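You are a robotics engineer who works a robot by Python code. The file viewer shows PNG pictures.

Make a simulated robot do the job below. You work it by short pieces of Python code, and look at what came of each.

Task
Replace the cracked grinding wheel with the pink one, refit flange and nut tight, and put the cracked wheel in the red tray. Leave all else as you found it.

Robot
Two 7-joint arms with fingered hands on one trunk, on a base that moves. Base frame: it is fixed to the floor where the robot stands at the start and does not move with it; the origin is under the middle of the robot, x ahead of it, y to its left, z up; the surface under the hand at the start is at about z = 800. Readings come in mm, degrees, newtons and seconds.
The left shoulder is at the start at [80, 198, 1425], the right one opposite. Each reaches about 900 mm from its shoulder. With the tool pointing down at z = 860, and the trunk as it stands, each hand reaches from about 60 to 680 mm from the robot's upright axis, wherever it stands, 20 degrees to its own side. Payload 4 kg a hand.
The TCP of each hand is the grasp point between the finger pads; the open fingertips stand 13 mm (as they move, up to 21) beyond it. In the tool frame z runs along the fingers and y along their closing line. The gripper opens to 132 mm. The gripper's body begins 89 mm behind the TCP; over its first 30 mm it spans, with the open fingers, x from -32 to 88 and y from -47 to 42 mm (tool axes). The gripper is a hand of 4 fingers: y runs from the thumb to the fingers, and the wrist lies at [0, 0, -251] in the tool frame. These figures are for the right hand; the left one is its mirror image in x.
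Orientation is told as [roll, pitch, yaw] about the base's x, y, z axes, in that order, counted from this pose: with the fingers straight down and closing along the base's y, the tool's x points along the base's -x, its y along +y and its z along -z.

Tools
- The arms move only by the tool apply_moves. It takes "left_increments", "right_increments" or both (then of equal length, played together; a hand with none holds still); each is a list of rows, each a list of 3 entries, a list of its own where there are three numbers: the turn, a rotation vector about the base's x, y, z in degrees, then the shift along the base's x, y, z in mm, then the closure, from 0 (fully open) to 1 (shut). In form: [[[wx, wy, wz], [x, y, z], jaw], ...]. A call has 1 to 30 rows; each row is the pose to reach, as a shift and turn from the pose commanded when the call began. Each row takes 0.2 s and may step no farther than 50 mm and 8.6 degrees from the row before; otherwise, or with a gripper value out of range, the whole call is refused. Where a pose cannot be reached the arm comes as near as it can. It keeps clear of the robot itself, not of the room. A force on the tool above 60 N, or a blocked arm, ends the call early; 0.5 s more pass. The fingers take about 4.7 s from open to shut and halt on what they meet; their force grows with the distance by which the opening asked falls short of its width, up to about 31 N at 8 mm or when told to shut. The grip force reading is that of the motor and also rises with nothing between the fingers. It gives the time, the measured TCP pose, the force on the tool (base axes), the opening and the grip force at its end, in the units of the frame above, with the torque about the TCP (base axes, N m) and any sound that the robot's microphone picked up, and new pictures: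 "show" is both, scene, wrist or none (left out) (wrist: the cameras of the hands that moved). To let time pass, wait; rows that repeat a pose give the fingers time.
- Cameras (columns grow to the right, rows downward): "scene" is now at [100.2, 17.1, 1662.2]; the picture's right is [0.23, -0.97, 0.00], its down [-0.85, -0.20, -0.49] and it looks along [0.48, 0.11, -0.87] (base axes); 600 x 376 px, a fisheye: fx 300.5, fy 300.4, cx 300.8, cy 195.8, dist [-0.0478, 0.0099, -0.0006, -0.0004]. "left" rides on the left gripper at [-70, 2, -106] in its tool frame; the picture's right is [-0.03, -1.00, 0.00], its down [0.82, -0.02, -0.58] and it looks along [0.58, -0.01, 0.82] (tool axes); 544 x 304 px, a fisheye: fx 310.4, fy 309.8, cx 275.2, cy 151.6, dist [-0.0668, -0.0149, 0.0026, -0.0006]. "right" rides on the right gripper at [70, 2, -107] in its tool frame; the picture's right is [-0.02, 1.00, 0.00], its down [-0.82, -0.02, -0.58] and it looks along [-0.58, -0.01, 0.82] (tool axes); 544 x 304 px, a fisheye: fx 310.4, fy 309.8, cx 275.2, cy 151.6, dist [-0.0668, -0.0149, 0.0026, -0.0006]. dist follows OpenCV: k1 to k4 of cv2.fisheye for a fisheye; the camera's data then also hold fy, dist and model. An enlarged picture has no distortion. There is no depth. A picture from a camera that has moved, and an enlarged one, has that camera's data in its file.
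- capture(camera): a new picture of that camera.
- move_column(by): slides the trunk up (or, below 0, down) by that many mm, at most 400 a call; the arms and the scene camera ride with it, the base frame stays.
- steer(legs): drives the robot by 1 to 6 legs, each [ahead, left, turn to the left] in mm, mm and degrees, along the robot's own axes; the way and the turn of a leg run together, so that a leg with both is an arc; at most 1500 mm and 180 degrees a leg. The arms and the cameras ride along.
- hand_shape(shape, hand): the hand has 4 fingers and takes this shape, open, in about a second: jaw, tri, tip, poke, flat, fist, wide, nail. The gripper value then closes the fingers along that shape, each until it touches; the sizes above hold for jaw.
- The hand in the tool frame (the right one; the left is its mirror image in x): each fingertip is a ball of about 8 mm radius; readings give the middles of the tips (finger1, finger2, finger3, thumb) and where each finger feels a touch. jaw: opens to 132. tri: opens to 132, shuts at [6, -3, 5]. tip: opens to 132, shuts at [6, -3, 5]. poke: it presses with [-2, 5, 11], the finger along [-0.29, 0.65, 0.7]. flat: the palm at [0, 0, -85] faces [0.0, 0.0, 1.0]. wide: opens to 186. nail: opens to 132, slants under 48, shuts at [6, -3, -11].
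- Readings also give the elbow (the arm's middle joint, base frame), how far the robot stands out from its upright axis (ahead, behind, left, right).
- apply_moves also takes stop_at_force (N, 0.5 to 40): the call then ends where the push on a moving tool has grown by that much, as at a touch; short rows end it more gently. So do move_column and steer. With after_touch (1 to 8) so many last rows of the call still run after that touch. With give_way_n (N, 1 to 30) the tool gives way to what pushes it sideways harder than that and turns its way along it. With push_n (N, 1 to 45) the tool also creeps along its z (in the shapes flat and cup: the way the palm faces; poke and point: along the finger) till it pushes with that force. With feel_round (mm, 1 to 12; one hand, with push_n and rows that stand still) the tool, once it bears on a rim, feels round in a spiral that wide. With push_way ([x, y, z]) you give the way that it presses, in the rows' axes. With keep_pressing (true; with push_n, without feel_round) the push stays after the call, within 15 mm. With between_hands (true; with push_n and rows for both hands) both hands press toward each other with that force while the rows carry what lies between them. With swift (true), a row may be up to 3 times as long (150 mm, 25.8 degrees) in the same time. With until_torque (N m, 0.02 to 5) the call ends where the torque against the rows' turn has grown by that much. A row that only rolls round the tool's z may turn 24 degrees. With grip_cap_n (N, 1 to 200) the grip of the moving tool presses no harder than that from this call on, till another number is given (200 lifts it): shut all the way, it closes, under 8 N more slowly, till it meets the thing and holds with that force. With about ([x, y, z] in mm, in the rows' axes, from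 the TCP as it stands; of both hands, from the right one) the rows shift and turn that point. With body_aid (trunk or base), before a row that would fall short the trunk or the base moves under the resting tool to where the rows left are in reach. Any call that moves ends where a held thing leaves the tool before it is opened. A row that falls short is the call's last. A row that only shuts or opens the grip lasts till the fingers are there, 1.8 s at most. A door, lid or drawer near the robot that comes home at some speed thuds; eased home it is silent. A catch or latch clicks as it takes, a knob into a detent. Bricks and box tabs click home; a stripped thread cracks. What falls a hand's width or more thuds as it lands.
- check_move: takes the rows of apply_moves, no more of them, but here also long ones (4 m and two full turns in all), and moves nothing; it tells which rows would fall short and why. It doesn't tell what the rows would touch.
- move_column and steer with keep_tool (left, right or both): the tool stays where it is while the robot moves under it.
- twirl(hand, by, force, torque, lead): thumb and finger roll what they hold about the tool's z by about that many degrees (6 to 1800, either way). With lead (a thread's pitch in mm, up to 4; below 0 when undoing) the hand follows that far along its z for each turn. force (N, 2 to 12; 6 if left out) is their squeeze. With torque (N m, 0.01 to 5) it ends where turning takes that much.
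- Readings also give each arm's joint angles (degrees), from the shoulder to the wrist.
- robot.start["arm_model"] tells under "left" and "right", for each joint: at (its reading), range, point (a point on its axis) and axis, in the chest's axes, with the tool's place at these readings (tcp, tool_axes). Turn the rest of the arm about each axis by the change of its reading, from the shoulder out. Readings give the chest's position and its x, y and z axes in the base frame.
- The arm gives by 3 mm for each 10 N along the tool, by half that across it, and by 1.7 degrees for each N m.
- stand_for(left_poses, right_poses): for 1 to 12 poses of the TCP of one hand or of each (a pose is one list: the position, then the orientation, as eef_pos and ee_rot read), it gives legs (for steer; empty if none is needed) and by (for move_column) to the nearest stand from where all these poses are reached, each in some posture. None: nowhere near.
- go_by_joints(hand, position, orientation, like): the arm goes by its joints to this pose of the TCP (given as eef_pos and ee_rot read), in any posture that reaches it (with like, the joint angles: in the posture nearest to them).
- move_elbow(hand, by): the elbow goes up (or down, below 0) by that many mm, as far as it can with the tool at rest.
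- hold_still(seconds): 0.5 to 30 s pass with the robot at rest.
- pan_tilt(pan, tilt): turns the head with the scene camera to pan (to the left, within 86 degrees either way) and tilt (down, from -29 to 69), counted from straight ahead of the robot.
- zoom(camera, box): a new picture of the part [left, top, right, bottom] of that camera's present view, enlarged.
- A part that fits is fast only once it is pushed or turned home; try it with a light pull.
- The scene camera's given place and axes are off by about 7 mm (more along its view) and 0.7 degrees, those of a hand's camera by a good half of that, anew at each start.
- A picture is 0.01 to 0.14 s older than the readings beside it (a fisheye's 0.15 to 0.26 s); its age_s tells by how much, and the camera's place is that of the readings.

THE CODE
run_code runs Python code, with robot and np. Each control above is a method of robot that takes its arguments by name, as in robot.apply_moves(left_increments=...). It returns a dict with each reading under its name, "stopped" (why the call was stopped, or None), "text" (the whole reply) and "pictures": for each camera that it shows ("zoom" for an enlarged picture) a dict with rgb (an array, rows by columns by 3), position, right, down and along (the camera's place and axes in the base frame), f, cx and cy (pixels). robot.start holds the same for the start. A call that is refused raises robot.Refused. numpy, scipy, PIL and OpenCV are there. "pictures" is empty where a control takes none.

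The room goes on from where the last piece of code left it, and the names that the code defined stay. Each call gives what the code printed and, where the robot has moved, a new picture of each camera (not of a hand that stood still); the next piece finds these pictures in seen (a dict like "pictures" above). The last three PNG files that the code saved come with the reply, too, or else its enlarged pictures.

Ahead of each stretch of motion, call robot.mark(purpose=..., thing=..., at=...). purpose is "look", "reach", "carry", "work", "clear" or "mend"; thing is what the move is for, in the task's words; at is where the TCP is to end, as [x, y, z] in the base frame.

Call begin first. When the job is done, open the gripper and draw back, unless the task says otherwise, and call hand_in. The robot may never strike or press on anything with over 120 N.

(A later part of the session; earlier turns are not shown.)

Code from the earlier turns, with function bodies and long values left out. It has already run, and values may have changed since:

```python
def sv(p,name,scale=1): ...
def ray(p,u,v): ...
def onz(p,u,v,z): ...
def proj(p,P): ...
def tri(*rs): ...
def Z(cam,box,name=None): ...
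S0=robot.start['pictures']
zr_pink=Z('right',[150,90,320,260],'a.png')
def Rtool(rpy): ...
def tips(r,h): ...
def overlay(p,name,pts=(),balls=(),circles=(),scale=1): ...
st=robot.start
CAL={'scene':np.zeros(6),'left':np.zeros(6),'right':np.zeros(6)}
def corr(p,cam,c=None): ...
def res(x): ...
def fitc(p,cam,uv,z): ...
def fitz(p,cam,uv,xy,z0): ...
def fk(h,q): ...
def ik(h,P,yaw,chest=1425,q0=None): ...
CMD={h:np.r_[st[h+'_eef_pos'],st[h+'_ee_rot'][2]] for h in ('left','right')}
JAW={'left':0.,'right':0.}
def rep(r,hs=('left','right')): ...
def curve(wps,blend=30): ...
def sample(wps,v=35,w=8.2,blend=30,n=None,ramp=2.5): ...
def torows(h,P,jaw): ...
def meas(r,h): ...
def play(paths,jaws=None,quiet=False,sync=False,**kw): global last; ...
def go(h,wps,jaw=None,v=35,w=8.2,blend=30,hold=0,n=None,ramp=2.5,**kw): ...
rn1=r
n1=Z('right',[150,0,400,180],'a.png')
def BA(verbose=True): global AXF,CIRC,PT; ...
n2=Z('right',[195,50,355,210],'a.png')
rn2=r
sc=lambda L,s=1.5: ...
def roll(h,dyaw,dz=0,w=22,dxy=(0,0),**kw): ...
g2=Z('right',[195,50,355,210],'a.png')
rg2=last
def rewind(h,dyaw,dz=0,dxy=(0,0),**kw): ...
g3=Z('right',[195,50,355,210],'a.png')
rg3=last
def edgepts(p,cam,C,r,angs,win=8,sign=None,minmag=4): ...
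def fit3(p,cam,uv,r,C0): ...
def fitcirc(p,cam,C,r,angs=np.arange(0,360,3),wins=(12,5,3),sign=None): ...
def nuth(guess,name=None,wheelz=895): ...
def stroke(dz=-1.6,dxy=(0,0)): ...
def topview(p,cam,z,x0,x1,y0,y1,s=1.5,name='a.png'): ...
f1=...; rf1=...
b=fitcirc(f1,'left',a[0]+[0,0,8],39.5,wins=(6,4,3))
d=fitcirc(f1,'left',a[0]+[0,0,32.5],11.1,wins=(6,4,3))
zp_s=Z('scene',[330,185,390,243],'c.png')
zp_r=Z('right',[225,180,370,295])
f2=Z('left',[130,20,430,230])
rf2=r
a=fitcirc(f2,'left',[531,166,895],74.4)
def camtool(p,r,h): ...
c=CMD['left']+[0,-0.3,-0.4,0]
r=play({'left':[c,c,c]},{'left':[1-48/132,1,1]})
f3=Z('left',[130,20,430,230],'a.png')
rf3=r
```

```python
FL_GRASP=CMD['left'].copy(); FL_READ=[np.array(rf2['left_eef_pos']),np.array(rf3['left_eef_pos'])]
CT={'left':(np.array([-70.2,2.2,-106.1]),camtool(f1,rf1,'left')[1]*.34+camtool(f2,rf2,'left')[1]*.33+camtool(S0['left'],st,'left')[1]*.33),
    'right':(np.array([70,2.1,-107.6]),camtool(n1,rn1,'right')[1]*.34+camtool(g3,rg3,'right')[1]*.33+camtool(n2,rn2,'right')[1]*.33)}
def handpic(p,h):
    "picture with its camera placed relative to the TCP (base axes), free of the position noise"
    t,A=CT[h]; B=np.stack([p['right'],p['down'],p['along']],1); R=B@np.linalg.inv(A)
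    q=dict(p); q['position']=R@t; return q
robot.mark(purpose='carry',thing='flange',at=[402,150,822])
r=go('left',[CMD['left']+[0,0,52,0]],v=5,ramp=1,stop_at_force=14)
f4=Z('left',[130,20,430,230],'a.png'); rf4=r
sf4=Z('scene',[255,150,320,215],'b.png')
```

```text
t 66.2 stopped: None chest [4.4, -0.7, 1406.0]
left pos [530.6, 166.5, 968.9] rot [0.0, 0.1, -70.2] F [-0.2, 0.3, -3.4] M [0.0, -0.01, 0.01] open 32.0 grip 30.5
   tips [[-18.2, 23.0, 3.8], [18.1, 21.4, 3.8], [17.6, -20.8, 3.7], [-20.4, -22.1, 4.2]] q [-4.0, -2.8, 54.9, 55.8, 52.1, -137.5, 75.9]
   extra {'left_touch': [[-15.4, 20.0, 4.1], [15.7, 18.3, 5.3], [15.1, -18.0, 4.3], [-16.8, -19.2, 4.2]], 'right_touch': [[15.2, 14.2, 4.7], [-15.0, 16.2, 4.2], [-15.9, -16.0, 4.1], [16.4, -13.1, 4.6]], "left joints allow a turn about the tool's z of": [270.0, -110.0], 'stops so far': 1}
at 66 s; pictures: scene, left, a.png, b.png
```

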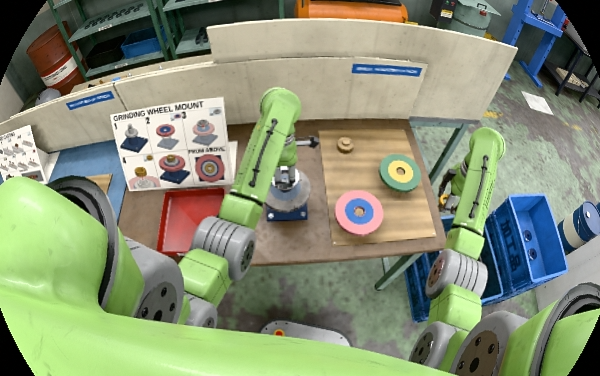

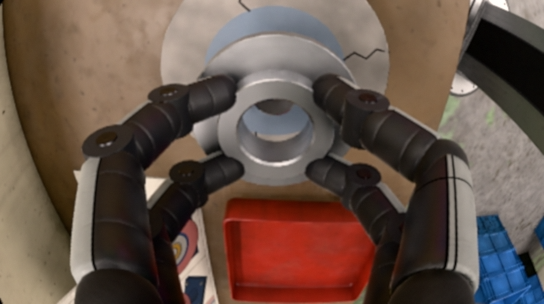

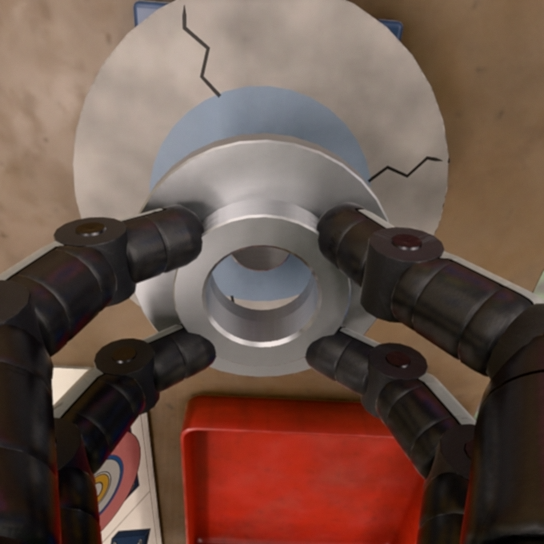

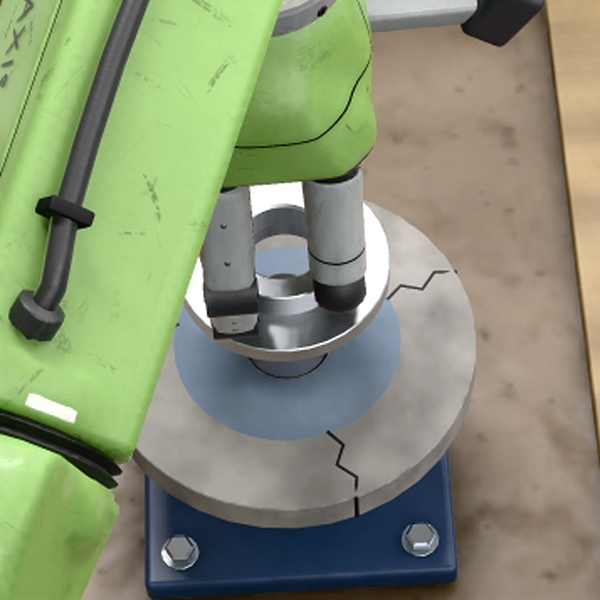

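```python
robot.mark(purpose='carry',thing='flange',at=[410,268,822])
r=go('left',[[410,268,965,-68],[410,268,836,-68]],v=32,blend=40)
if not r['stopped']:
    r=go('left',[[410,268,815,-68]],v=2.5,ramp=0.5,stop_at_force=5)
f5=Z('left',[130,20,430,230],'a.png'); rf5=r
```

```text
t 69.1 stopped: None chest [3.5, -1.0, 1404.6]
left pos [408.8, 267.0, 835.7] rot [0.1, 0.0, -68.2] F [-0.2, 1.3, -3.6] M [-0.02, -0.02, 0.04] open 32.2 grip 31.1
   tips [[-18.2, 23.0, 3.8], [18.1, 21.4, 3.8], [17.6, -20.8, 3.7], [-19.5, -22.6, 3.6]] q [12.1, -21.6, 40.5, 75.4, 38.3, -115.3, 48.2]
   extra {'left_touch': [[-15.4, 20.4, 3.6], [14.9, 17.6, 4.6], [14.9, -17.8, 4.8], [-16.2, -19.3, 4.1]], 'right_touch': [[15.3, 14.5, 5.3], [-14.5, 15.9, 4.1], [-16.3, -14.6, 3.9], [16.0, -13.1, 3.7]], "left joints allow a turn about the tool's z of": [220.0, -130.0], 'stops so far': 1}
t 71.3 stopped: stopped in row 8 (left hand): the force on the tool changed by as much as was asked; the commanded pose now lies on the row's line, as far along as the tool got chest [4.0, -0.9, 1404.6]
left pos [408.6, 266.6, 822.0] rot [0.1, 0.0, -68.1] F [0.6, 0.1, -3.0] M [-0.01, 0.02, -0.03] open 32.2 grip 30.8
   tips [[-18.2, 23.0, 3.8], [18.1, 21.4, 3.8], [17.6, -20.8, 3.7], [-19.5, -22.6, 3.6]] q [12.0, -20.7, 38.6, 74.1, 36.6, -112.1, 46.6]
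   extra {'left_touch': [[-14.7, 20.4, 3.7], [15.5, 18.5, 4.7], [14.9, -17.9, 5.5], [-16.3, -18.9, 3.5]], 'right_touch': [[16.1, 14.0, 4.9], [-15.4, 15.1, 4.5], [-16.3, -14.5, 4.0], [16.6, -13.2, 4.3]], "left joints allow a turn about the tool's z of": [220.0, -130.0], 'stops so far': 1, 'stopped in row 8 (left hand)': "the force on the tool changed by as much as was asked; the commanded pose now lies on the row's line, as far along as the tool got"}
at 71 s; pictures: scene, left, a.png
```

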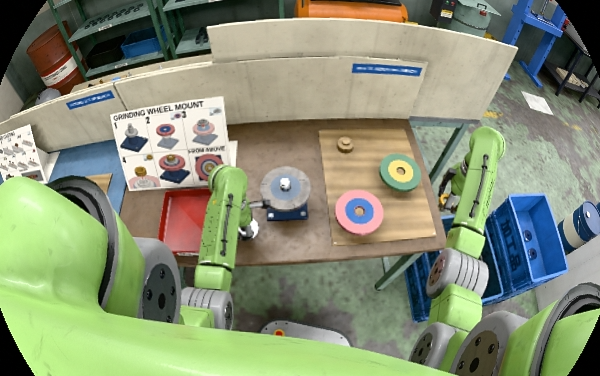

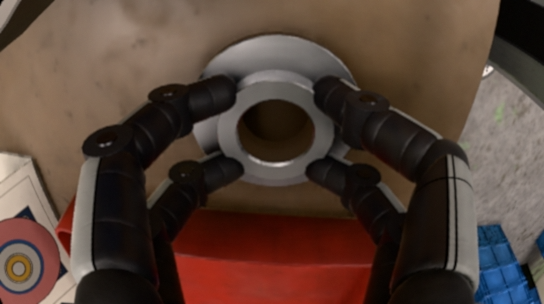

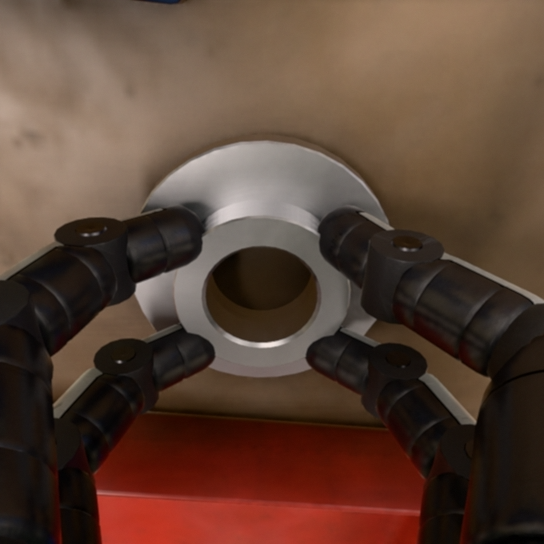

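```python
ssp=Z('scene',[260,160,312,212],'b.png')
FL_SET=CMD['left']+[0,0,-0.8,0]
robot.mark(purpose='clear',thing='flange',at=[409,267,940])
r=play({'left':[FL_SET,FL_SET]},{'left':[1,1-52/132]},quiet=True)
f6=Z('left',[130,20,430,230]); rf6=r
if not r['stopped']:
    robot.mark(purpose='reach',thing='cracked wheel',at=[531,166,888])
    P=sample([FL_SET,[FL_SET[0],FL_SET[1],962,-68],[531.3,166.6,962,-70]],v=36,blend=45)
    J=[1-52/132 if p[2]<925 else 0.3 for p in P]
    r=play({'left':P},{'left':J})
    if not r['stopped']:
        r=robot.hand_shape(shape='wide',hand='left'); last=r; JAW['left']=0; rep(r,['left'])
        w1=Z('left',[150,0,400,200],'a.png'); rw1=r
```

```text
t 75.7 stopped: None chest [3.7, -1.4, 1404.6]
left pos [531.3, 166.6, 960.9] rot [-0.1, 0.1, -69.9] F [0.6, -0.2, 0.4] M [-0.03, -0.01, 0.0] open 89.0 grip 0.0
   tips [[-17.9, 54.5, 5.8], [17.6, 54.4, 4.7], [17.6, -52.8, 6.0], [-19.5, -53.7, 4.8]] q [-3.9, -3.5, 56.8, 52.5, 49.8, -134.1, 73.7]
   extra {'right_touch': [[16.1, 14.0, 5.1], [-14.3, 15.7, 3.1], [-16.1, -14.8, 3.7], [16.5, -12.7, 4.0]], "left joints allow a turn about the tool's z of": [260.0, -110.0], 'stops so far': 1}
t 76.6 stopped: None chest [3.7, -1.5, 1404.6]
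left pos [531.5, 166.9, 961.2] rot [-0.1, 0.0, -69.9] F [0.2, 0.5, 0.6] M [-0.02, 0.01, -0.01] open 175.0 grip 0.1
   tips [[-17.7, 100.1, -12.3], [18.3, 100.7, -11.0], [17.7, -101.0, -11.4], [-17.8, -99.2, -13.5]] q [-3.8, -3.5, 56.8, 52.6, 49.8, -134.1, 73.7]
   extra {'right_touch': [[17.0, 14.3, 5.0], [-15.1, 16.3, 4.2], [-15.5, -14.5, 3.7], [16.0, -13.7, 4.3]], 'stops so far': 1}
at 77 s; pictures: scene, left, b.png, a.png
```

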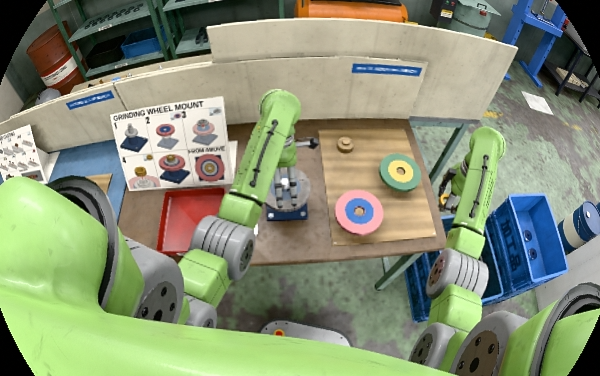

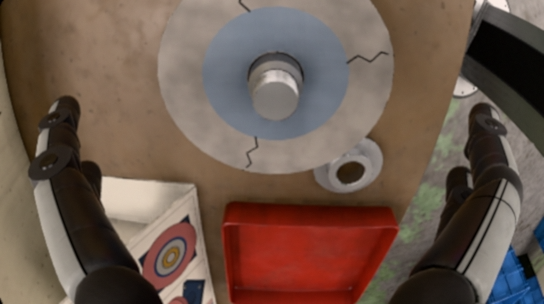

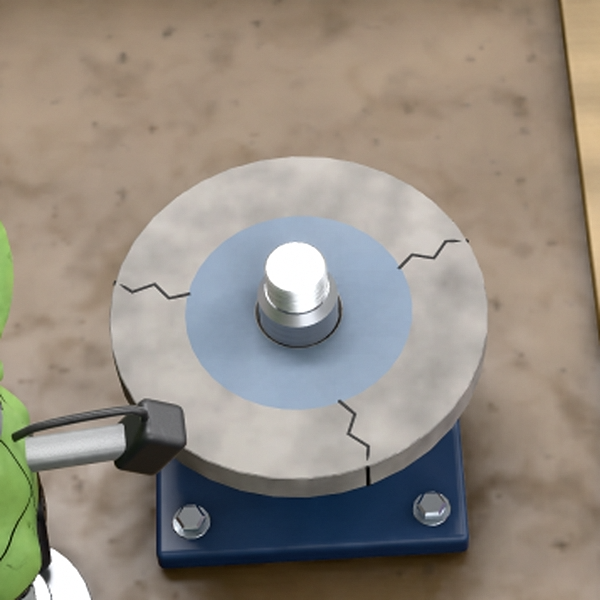

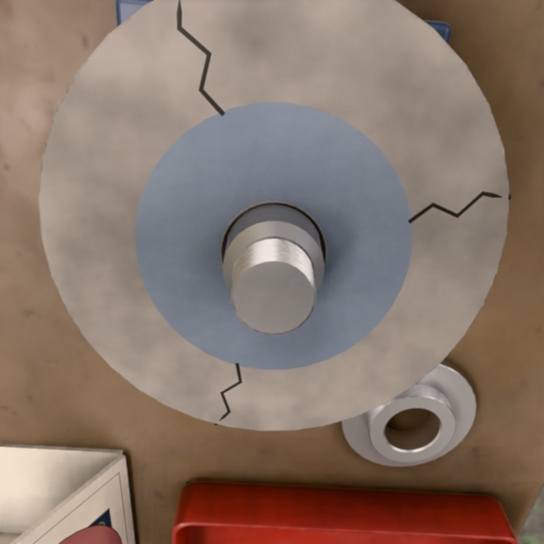

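```python
def relc(p,h,C,r,**kw):
    return fitcirc(handpic(p,h),h,C,r,**kw)
print(relc(w1,'left',[0,0,-66],44.8),relc(w1,'left',[0,0,-66],74.4),w1['position']-handpic(w1,'left')['position'])
print('flange grasp: hub',relc(f3,'left',[0,0,-3],24.66,wins=(8,4,3)),'wheel',relc(f3,'left',[0,0,-23],74.4))
r=go('left',[[531.3,166.6,885,-70]],jaw=0.11,v=20,ramp=1.5)
w2=Z('left',[100,10,450,250]); rw2=r
a=relc(w2,'left',[0,0,10],44.8); b=relc(w2,'left',[0,0,10],74.4); print(a,b)
overlay(corr(handpic(w2,'left'),'left'),'a.png',balls=[(P-r['left_eef_pos'],8) for P in tips(r,'left')],circles=[(a[0],44.8),(b[0],74.4)],scale=1.6)
```

```text
(array([ -0.08,  -0.58, -66.27]), 116, 118) (array([ -0.04,  -0.88, -66.28]), 92, 102) [531.36 167.71 961.23]
flange grasp: hub (array([-0.14, -0.02, -3.05]), 71, 89) wheel (array([  0.32,  -0.92, -22.17]), 70, 83)
t 78.3 stopped: None chest [3.8, -1.5, 1404.6]
left pos [529.5, 166.4, 885.0] rot [-0.1, 0.1, -69.9] F [0.1, -0.3, 0.1] M [0.01, 0.0, 0.01] open 164.0 grip 0.2
   tips [[-19.5, 91.8, -6.0], [18.0, 90.5, -5.0], [17.8, -89.5, -5.1], [-18.0, -92.1, -5.2]] q [-3.9, -0.2, 44.5, 51.7, 39.8, -118.1, 63.9]
   extra {'right_touch': [[15.6, 13.8, 5.5], [-14.8, 16.3, 4.3], [-16.5, -15.3, 3.0], [14.9, -13.3, 3.9]], "left joints allow a turn about the tool's z of": [240.0, -110.0], 'stops so far': 1}
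(array([ 0.05, -0.08,  9.95]), 105, 109) (array([ 0.12, -0.41,  9.87]), 105, 116)
at 78 s; pictures: scene, left, a.png
```

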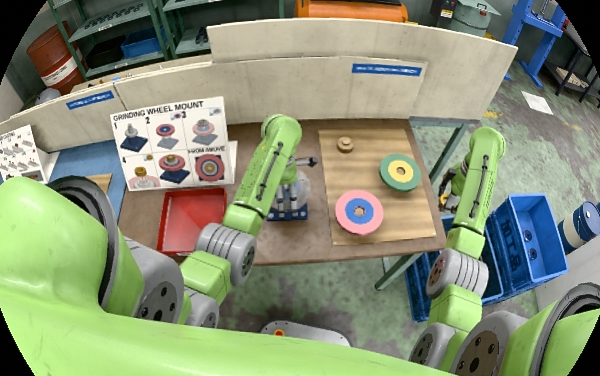

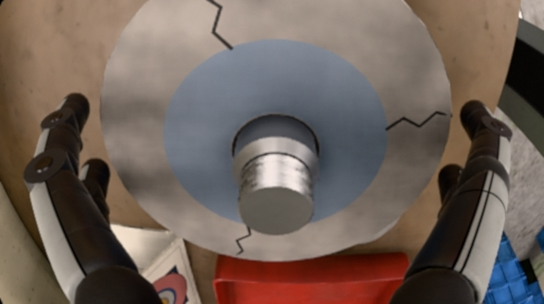

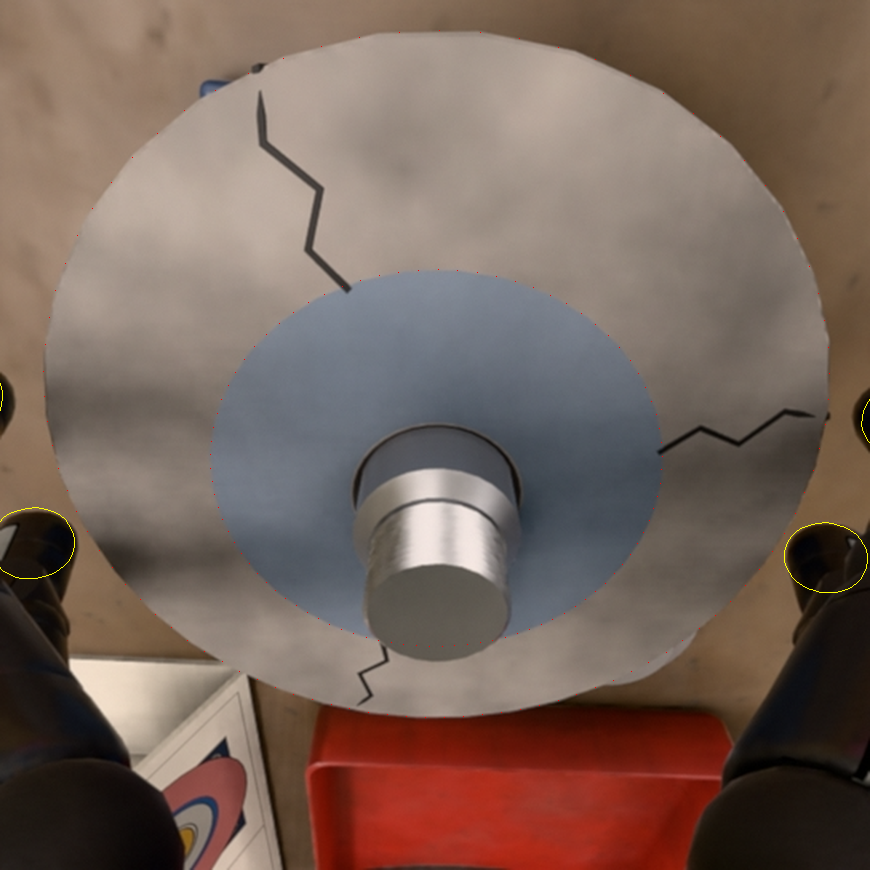

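```python
c=CMD['left']+[0.1,-0.2,4.5,0]
r=play({'left':[c,c,c]},{'left':[0.14,1,1]})
w3=Z('left',[60,0,490,270]); rw3=r
a=relc(w3,'left',[0,0,5.5],44.8); b=relc(w3,'left',[0,0,5.5],74.4); print(a,b)
overlay(corr(handpic(w3,'left'),'left'),'a.png',balls=[(P-r['left_eef_pos'],8) for P in tips(r,'left')],circles=[(a[0],44.8),(b[0],74.4)],scale=1.6)
```

```text
t 80.5 stopped: None chest [3.5, -1.4, 1404.7]
left pos [531.2, 166.0, 890.4] rot [-0.1, -0.1, -70.0] F [0.9, 0.5, 3.1] M [-0.09, 0.05, -0.11] open 133.0 grip 31.3
   tips [[-18.4, 76.9, 3.3], [17.6, 76.8, 3.1], [18.2, -77.3, 3.7], [-19.1, -77.4, 3.2]] q [-3.8, -0.4, 45.2, 51.8, 40.5, -119.1, 64.2]
   extra {'left_mean force': [0.19, 0.75, 2.44], 'left_touch': [[-17.1, 71.0, -5.8], [17.9, 71.1, -6.2], [17.8, -72.2, -6.5], [-17.5, -72.9, -4.1]], 'right_mean force': [0.22, -0.17, -1.63], 'right_touch': [[15.6, 14.1, 5.1], [-14.3, 16.0, 4.2], [-16.4, -15.4, 3.8], [16.3, -13.3, 4.1]], "left joints allow a turn about the tool's z of": [240.0, -110.0], 'stops so far': 1}
(array([ 0.04, -0.06,  5.29]), 100, 114) (array([-0.  , -0.42,  5.29]), 85, 115)
at 80 s; pictures: scene, left, a.png
```

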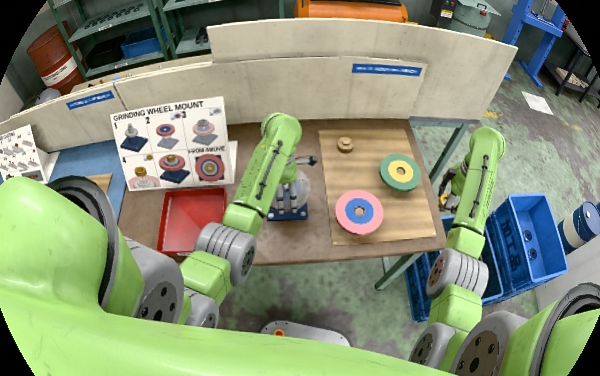

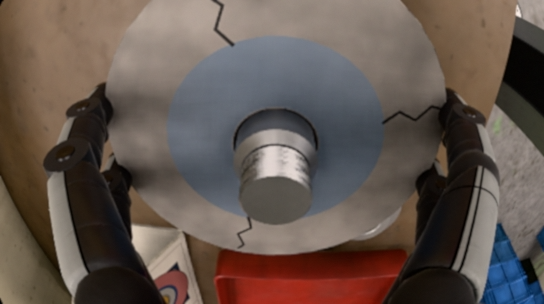

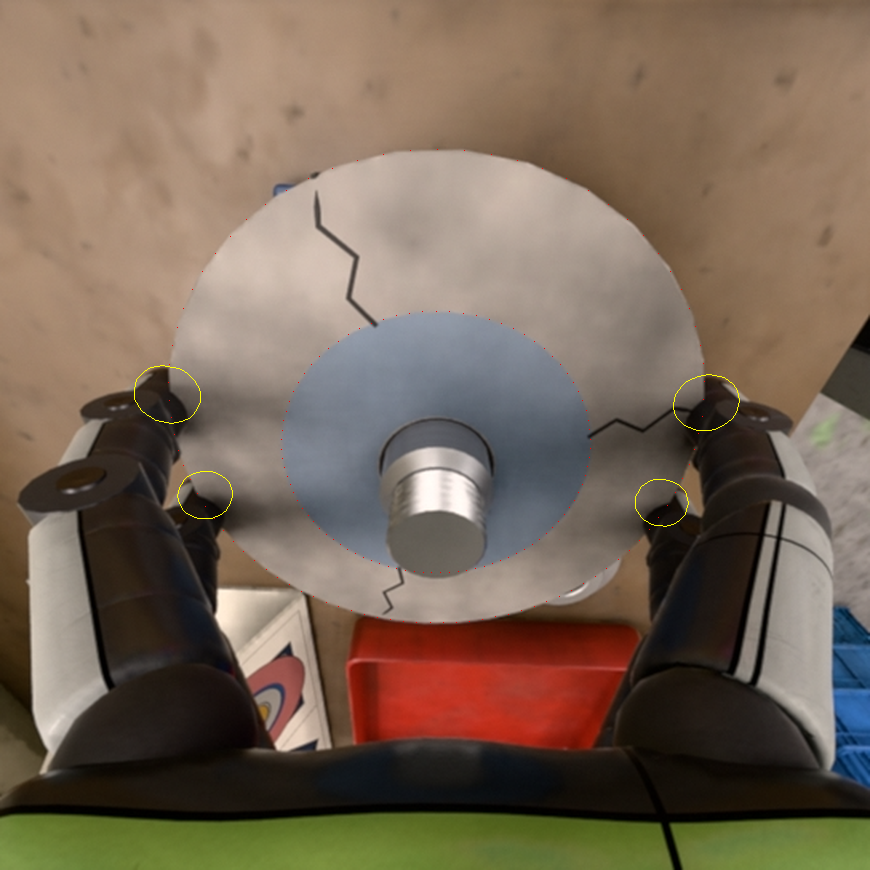

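```python
WH_GRASP=CMD['left'].copy()
robot.mark(purpose='carry',thing='cracked wheel',at=[380,439,816])
r=go('left',[CMD['left']+[0,0,28,0]],v=5,ramp=1,stop_at_force=25)
w4=Z('left',[60,0,490,270]); rw4=r
a=relc(w4,'left',[0,0,5],44.8); b=relc(w4,'left',[0,0,5],74.4); print(a,b)
overlay(corr(handpic(w4,'left'),'left'),'a.png',balls=[(P-r['left_eef_pos'],8) for P in tips(r,'left')],circles=[(a[0],44.8),(b[0],74.4)],scale=1.6)
Z('scene',[255,150,320,215],'b.png');
```

```text
t 82.3 stopped: None chest [4.0, 0.2, 1404.3]
left pos [532.1, 166.2, 916.3] rot [-0.1, 0.0, -69.9] F [0.1, 0.6, -6.3] M [0.03, -0.01, 0.0] open 132.5 grip 30.7
   tips [[-18.4, 76.9, 3.3], [17.6, 76.8, 3.1], [18.2, -77.3, 3.7], [-19.8, -78.4, 2.2]] q [-4.0, -2.2, 50.3, 52.2, 43.6, -124.6, 67.7]
   extra {'left_touch': [[-17.4, 70.3, -5.0], [17.8, 71.1, -5.8], [16.9, -72.3, -5.3], [-17.7, -71.7, -5.0]], 'right_touch': [[16.2, 13.5, 5.6], [-14.9, 16.8, 4.1], [-15.7, -16.2, 4.1], [15.8, -13.4, 4.0]], "left joints allow a turn about the tool's z of": [250.0, -110.0], 'stops so far': 1}
(array([ 0.09, -0.15,  5.17]), 111, 118) (array([ 0.  , -0.21,  5.3 ]), 87, 112)
at 82 s; pictures: scene, left, a.png, b.png
```

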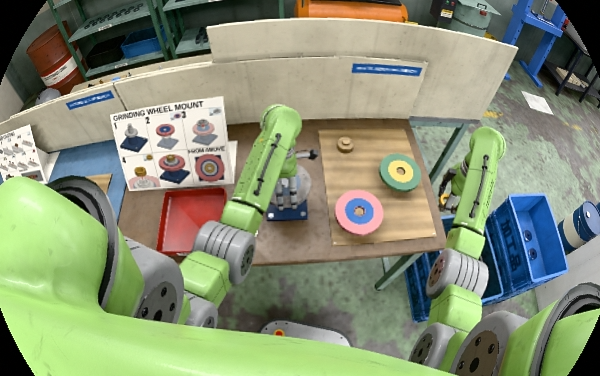

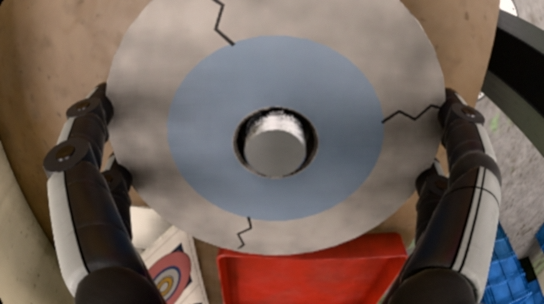

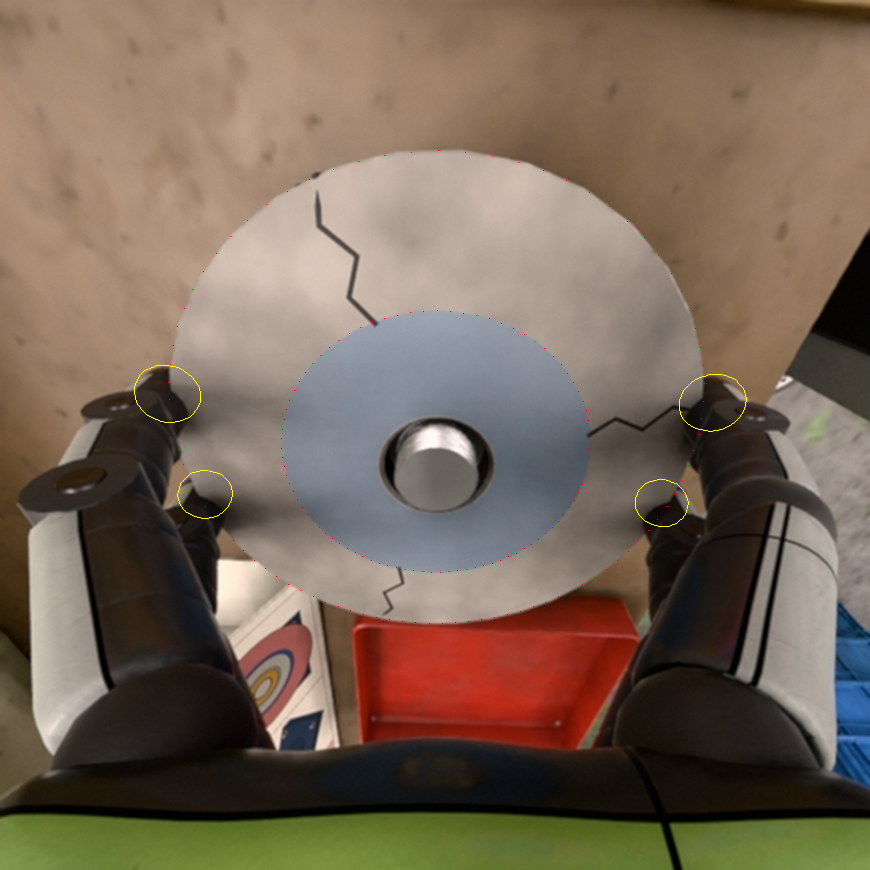

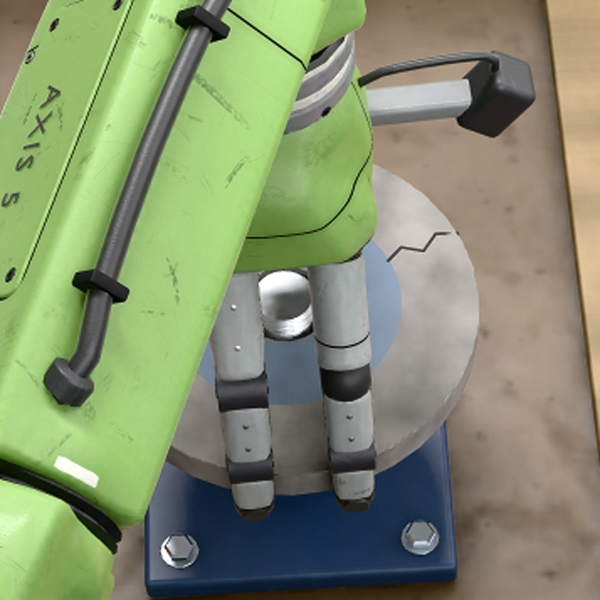

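```python
c=CMD['left'].copy()
P=np.vstack([c+[0,0,4,0],c+[0,0,12,0],c+[0,0,22,0],sample([c+[0,0,28,0],[c[0],c[1],975,-70],[380,439,945,-28],[380,439,828,-28]],v=30,blend=[22,55],ramp=2)])
r=play({'left':P})
if not r['stopped']:
    w5=Z('left',[60,0,490,270],'a.png'); print(relc(w5,'left',[0,0,5],44.8))
    r=go('left',[[380,439,806,-28]],v=2.5,ramp=0.5,stop_at_force=7)
    w6=Z('left',[60,0,490,270],'a.png')
    ssp2=Z('scene',[260,160,312,212],'b.png')
```

```text
t 87.6 stopped: None chest [4.4, 0.8, 1405.7]
left pos [380.1, 439.4, 827.5] rot [-0.1, 0.0, -27.9] F [0.1, 0.0, -5.4] M [-0.01, 0.02, 0.03] open 131.5 grip 30.6
   tips [[-18.4, 76.9, 3.3], [17.6, 76.8, 3.1], [18.2, -77.3, 3.7], [-18.0, -77.0, 3.0]] q [39.1, -14.9, 48.3, 55.6, 34.6, -108.1, 57.6]
   extra {'left_touch': [[-17.1, 71.6, -5.8], [18.2, 72.4, -5.4], [17.3, -71.0, -4.2], [-18.0, -72.5, -4.3]], 'right_touch': [[16.4, 13.6, 5.8], [-15.3, 15.7, 3.5], [-15.5, -15.8, 3.5], [16.2, -12.5, 3.9]], "left joints allow a turn about the tool's z of": [230.0, -110.0], 'stops so far': 1}
(array([0.16, 0.13, 5.34]), 111, 119)
t 90.0 stopped: stopped in row 9 (left hand): the force on the tool changed by as much as was asked; the commanded pose now lies on the row's line, as far along as the tool got chest [4.1, 0.5, 1405.7]
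left pos [380.2, 439.6, 814.5] rot [-0.2, 0.0, -27.8] F [0.3, 0.1, -2.7] M [-0.06, -0.02, 0.05] open 131.5 grip 31.2
   tips [[-18.4, 76.9, 3.3], [17.6, 76.8, 3.1], [17.9, -75.9, 2.4], [-18.0, -77.0, 3.0]] q [39.0, -13.6, 46.2, 54.3, 33.3, -105.2, 56.4]
   extra {'left_touch': [[-17.2, 71.3, -5.3], [17.8, 71.9, -6.0], [17.6, -71.1, -5.1], [-18.2, -73.0, -4.3]], 'right_touch': [[16.1, 14.4, 4.7], [-15.4, 15.9, 3.8], [-16.6, -14.6, 4.3], [16.1, -13.0, 3.9]], "left joints allow a turn about the tool's z of": [230.0, -120.0], 'stops so far': 1, 'stopped in row 9 (left hand)': "the force on the tool changed by as much as was asked; the commanded pose now lies on the row's line, as far along as the tool got"}
at 90 s; pictures: scene, left, a.png, b.png
```

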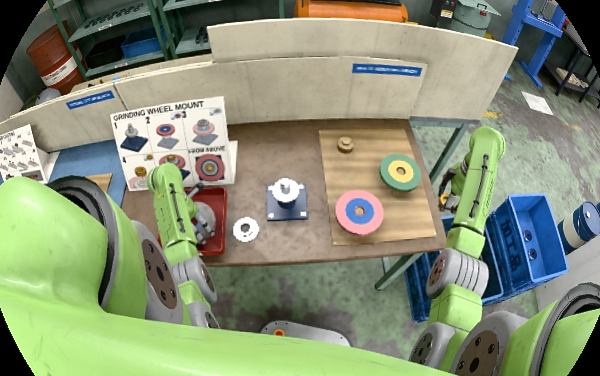

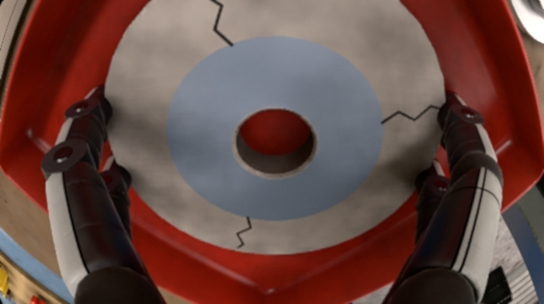

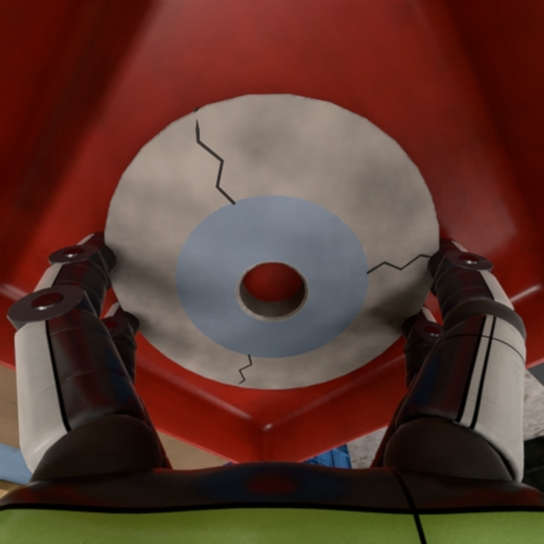

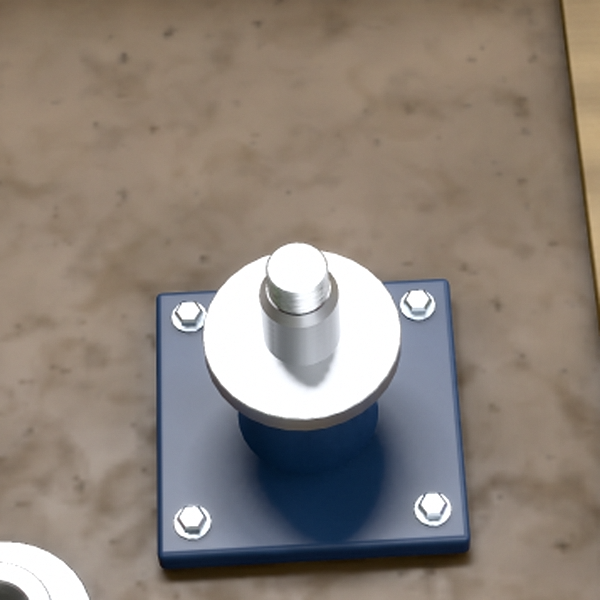

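```python
c=CMD['left']+[0,0,-0.5,0]
P=sample([c,[c[0],c[1],965,-28],[531,-64,975,-96],[531,-64,895,-96]],v=44,blend=[60,60],ramp=2.5)
ck=robot.check_move(left_increments=torows('left',P,0.11)); print(len(P),ck['text'])
if ck['text'].startswith('every'):
    robot.mark(purpose='clear',thing='cracked wheel',at=[380,439,930])
    r=play({'left':[c,c]},{'left':[1,0.11]},quiet=True); print(r['left_opening'],r['stopped'],r.get('left_touch'))
    if not r['stopped'] and r['left_opening']>155:
        robot.mark(purpose='reach',thing='pink wheel',at=[531,-64,844])
        r=play({'left':P})
        p1=Z('left',[130,0,420,220]); rp1=r
        a=relc(p1,'left',[0,0,-46],44.8,wins=(20,8,3)); print(a)
        overlay(corr(handpic(p1,'left'),'left'),'a.png',circles=[(a[0],44.8),(a[0],74.4)],scale=1.6)
        Z('scene',[150,175,270,265],'b.png');
```

```text
19 every row is in reach
left fingertips at the last pose, as now bent (base frame): [[606.0, -91.0, 891.0], [609.0, -55.0, 891.0], [457.0, -39.0, 891.0], [452.0, -74.0, 891.0]]
165.8 None None
t 96.9 stopped: None chest [3.9, -0.8, 1404.6]
left pos [530.7, -65.3, 894.2] rot [0.0, 0.2, -96.1] F [-0.2, 0.4, -0.4] M [0.0, -0.02, 0.02] open 165.8 grip 0.1
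   tips [[-18.5, 90.9, -5.9], [17.9, 91.5, -4.9], [17.9, -91.1, -5.6], [-18.2, -90.8, -5.6]] q [-30.4, 18.1, 41.4, 29.0, 33.9, -107.3, 58.5]
   extra {'right_touch': [[16.4, 14.5, 5.2], [-14.8, 15.1, 4.4], [-16.3, -15.0, 4.7], [16.2, -13.4, 3.2]], "left joints allow a turn about the tool's z of": [230.0, -120.0], 'stops so far': 1}
(array([ -2.56,   1.22, -44.25]), 120, 120)
at 97 s; pictures: scene, left, a.png, b.png
```

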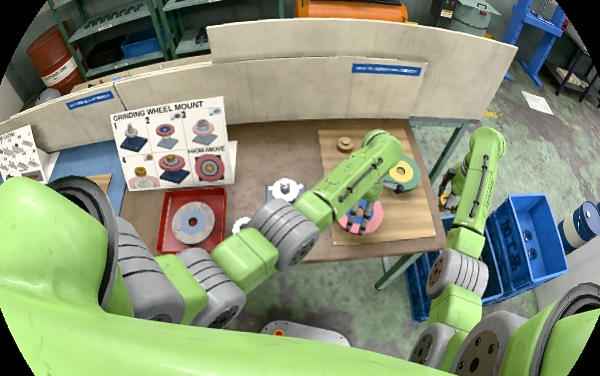

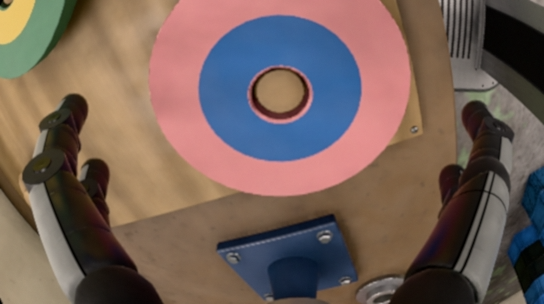

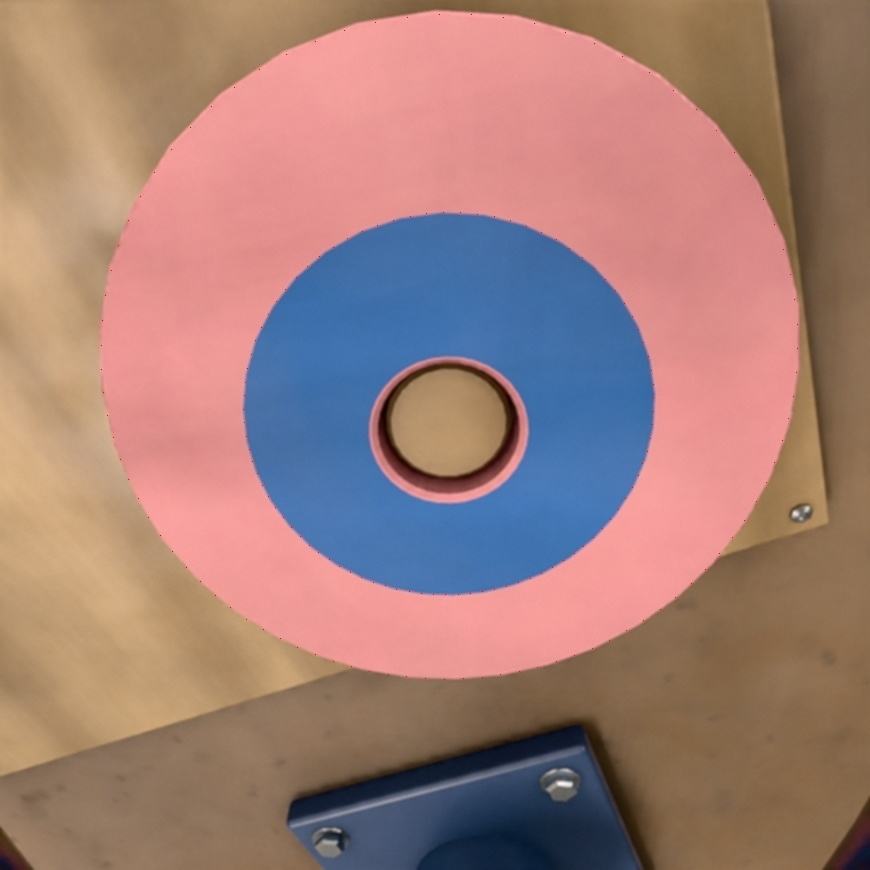

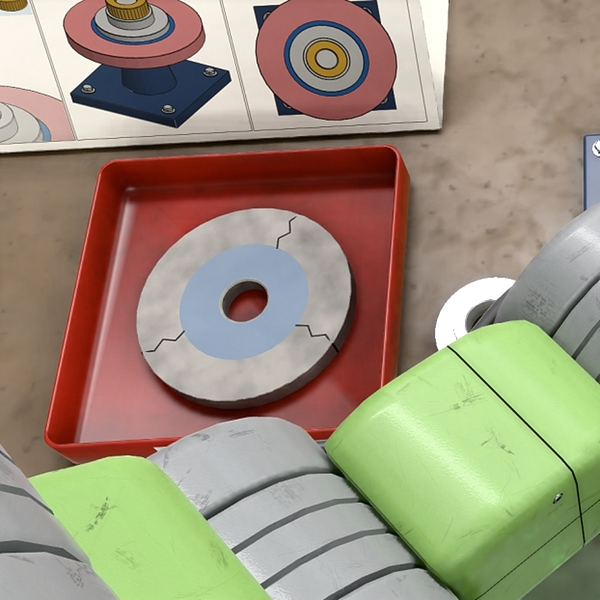

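```python
c=CMD['left']+[-2.5,1.5,-49.6,0]
P=sample([CMD['left'],c],v=16,ramp=1.5); P=np.vstack([P,c,c]); J=[0.11]*(len(P)-3)+[0.14,1,1]
r=play({'left':P},{'left':J})
p2=Z('left',[60,0,490,270]); rp2=r
a=relc(p2,'left',[0,0,5.3],44.8); print(a)
overlay(corr(handpic(p2,'left'),'left'),'a.png',circles=[(a[0],44.8),(a[0],74.4)],scale=1.4)
```

```text
t 99.6 stopped: None chest [4.3, -0.6, 1404.6]
left pos [529.2, -62.9, 845.4] rot [0.0, 0.0, -96.0] F [2.1, 1.0, 2.1] M [-0.06, 0.04, -0.07] open 122.5 grip 31.0
   tips [[-17.9, 75.5, 2.2], [17.7, 76.1, 1.4], [17.8, -75.8, 2.2], [-18.9, -77.7, 1.3]] q [-30.1, 21.5, 32.7, 27.2, 29.8, -97.6, 53.7]
   extra {'left_mean force': [2.43, 0.15, 1.22], 'left_touch': [[-17.6, 71.2, -3.3], [17.5, 70.8, -3.6], [17.8, -71.8, -2.6], [-17.6, -72.0, -4.2]], 'right_mean force': [0.15, -0.26, -1.06], 'right_touch': [[15.6, 13.9, 4.6], [-15.1, 15.8, 4.6], [-16.0, -15.9, 4.2], [15.8, -13.8, 3.7]], "left joints allow a turn about the tool's z of": [230.0, -120.0], 'stops so far': 1}
(array([-0.43, -1.65,  4.14]), 120, 120)
at 100 s; pictures: scene, left, a.png
```

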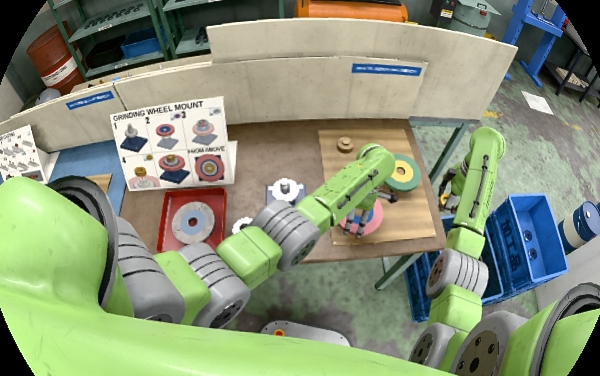

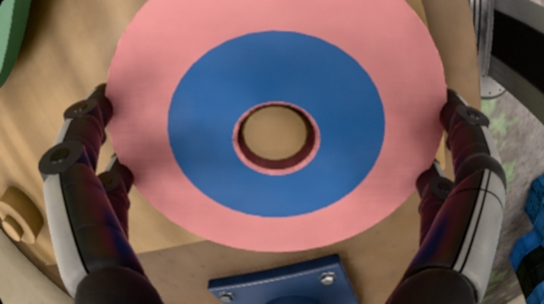

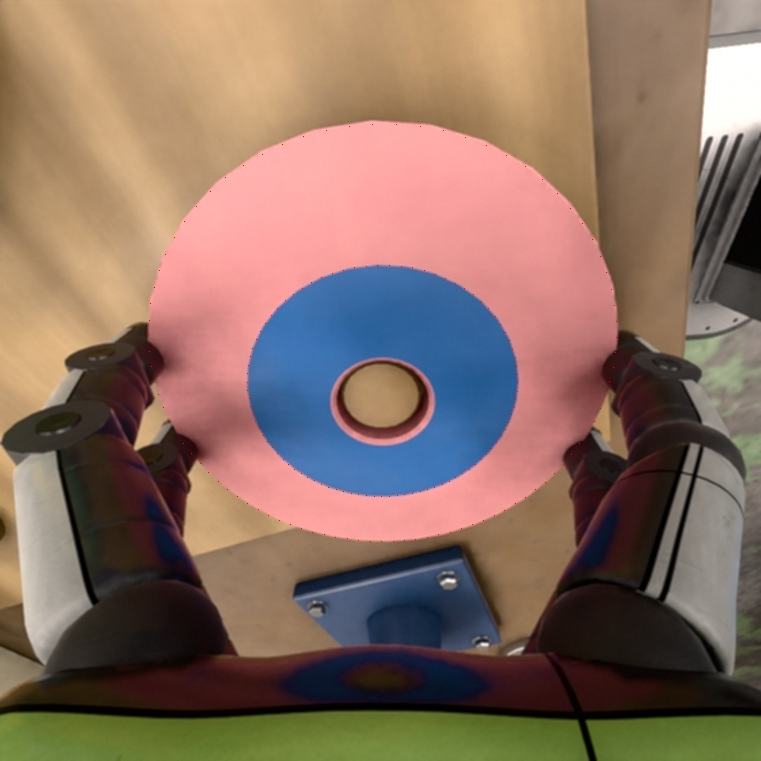

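```python
robot.mark(purpose='carry',thing='pink wheel',at=[531,167,890])
r=go('left',[CMD['left']+[-0.3,0,22,0]],v=5,ramp=1,stop_at_force=25)
p3=Z('left',[60,0,490,270]); rp3=r
a=relc(p3,'left',[-0.4,-1.6,4.1],44.8); b=relc(p3,'left',a[0],74.4); d=relc(p3,'left',a[0],17,wins=(4,3)); print(a,b,d)
overlay(corr(handpic(p3,'left'),'left'),'a.png',circles=[(a[0],44.8),(a[0],74.4)],scale=1.4)
```

```text
t 101.3 stopped: None chest [5.0, -1.6, 1403.5]
left pos [527.7, -61.6, 865.8] rot [-0.1, 0.1, -96.0] F [0.0, 0.1, -4.8] M [-0.01, -0.02, -0.02] open 122.3 grip 30.2
   tips [[-17.9, 75.5, 2.2], [17.7, 76.1, 1.4], [17.8, -75.8, 2.2], [-18.9, -77.7, 1.3]] q [-30.3, 18.7, 37.8, 28.4, 31.8, -102.2, 56.0]
   extra {'left_touch': [[-18.1, 71.2, -2.0], [16.9, 69.8, -2.4], [17.8, -70.8, -2.9], [-17.7, -71.4, -4.3]], 'right_touch': [[15.7, 13.8, 4.9], [-14.9, 15.7, 4.6], [-15.8, -14.8, 4.0], [15.8, -13.0, 3.8]], "left joints allow a turn about the tool's z of": [230.0, -120.0], 'stops so far': 1}
(array([-0.5 , -1.74,  4.12]), 114, 120) (array([-0.64, -1.92,  4.54]), 77, 107) (array([-0.58, -2.63,  6.24]), 77, 120)
at 101 s; pictures: scene, left, a.png
```

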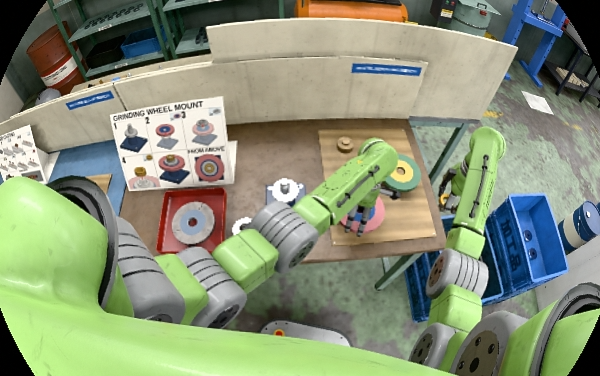

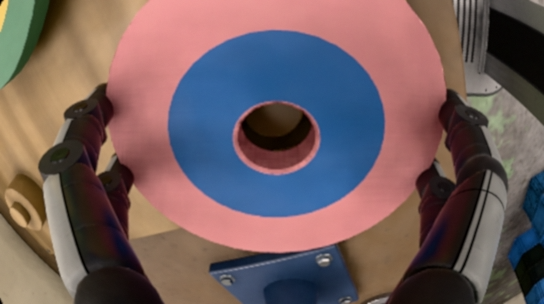

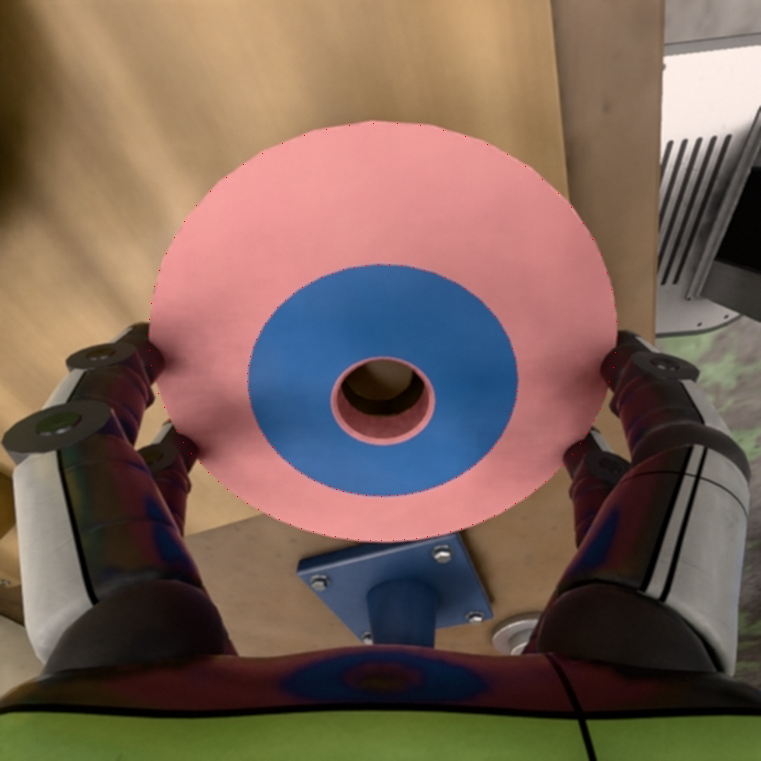

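```python
c=CMD['left'].copy()
r=go('left',[[c[0],c[1]+10,966,-93],[530.9,168,966,-70],[530.9,168,949,-70]],v=30,blend=[75,14])
p4=Z('left',[60,0,490,270]); rp4=r
a=relc(p4,'left',[0.3,-1.8,4.1],44.8); print(a)
p4b=Z('left',[220,85,335,190])
overlay(corr(handpic(p4b,'left'),'left'),'a.png',circles=[(a[0],15.5),(a[0]-[0,0,16],15.5),(np.r_[a[0][:2],929-r['left_eef_pos'][2]],11.2)],scale=1.4)
Z('scene',[250,140,325,215],'b.png');
```

```text
t 104.4 stopped: None chest [4.6, -1.0, 1404.4]
left pos [530.7, 169.3, 949.6] rot [-0.3, 0.0, -69.9] F [0.3, 0.3, -5.9] M [0.0, 0.01, -0.01] open 122.3 grip 31.0
   tips [[-17.9, 75.5, 2.2], [17.7, 76.1, 1.4], [17.8, -75.8, 2.2], [-18.9, -77.7, 1.3]] q [-3.6, -8.2, 70.1, 36.9, 42.5, -122.6, 66.1]
   extra {'left_touch': [[-17.7, 70.3, -3.0], [17.4, 71.7, -2.7], [17.9, -72.2, -3.2], [-18.0, -71.7, -4.0]], 'right_touch': [[16.2, 13.8, 5.5], [-15.3, 16.3, 4.3], [-15.8, -15.3, 3.8], [16.2, -12.2, 3.8]], "left joints allow a turn about the tool's z of": [260.0, -110.0], 'stops so far': 1}
(array([ 0.27, -1.75,  4.16]), 112, 120)
at 104 s; pictures: scene, left, a.png, b.png
```

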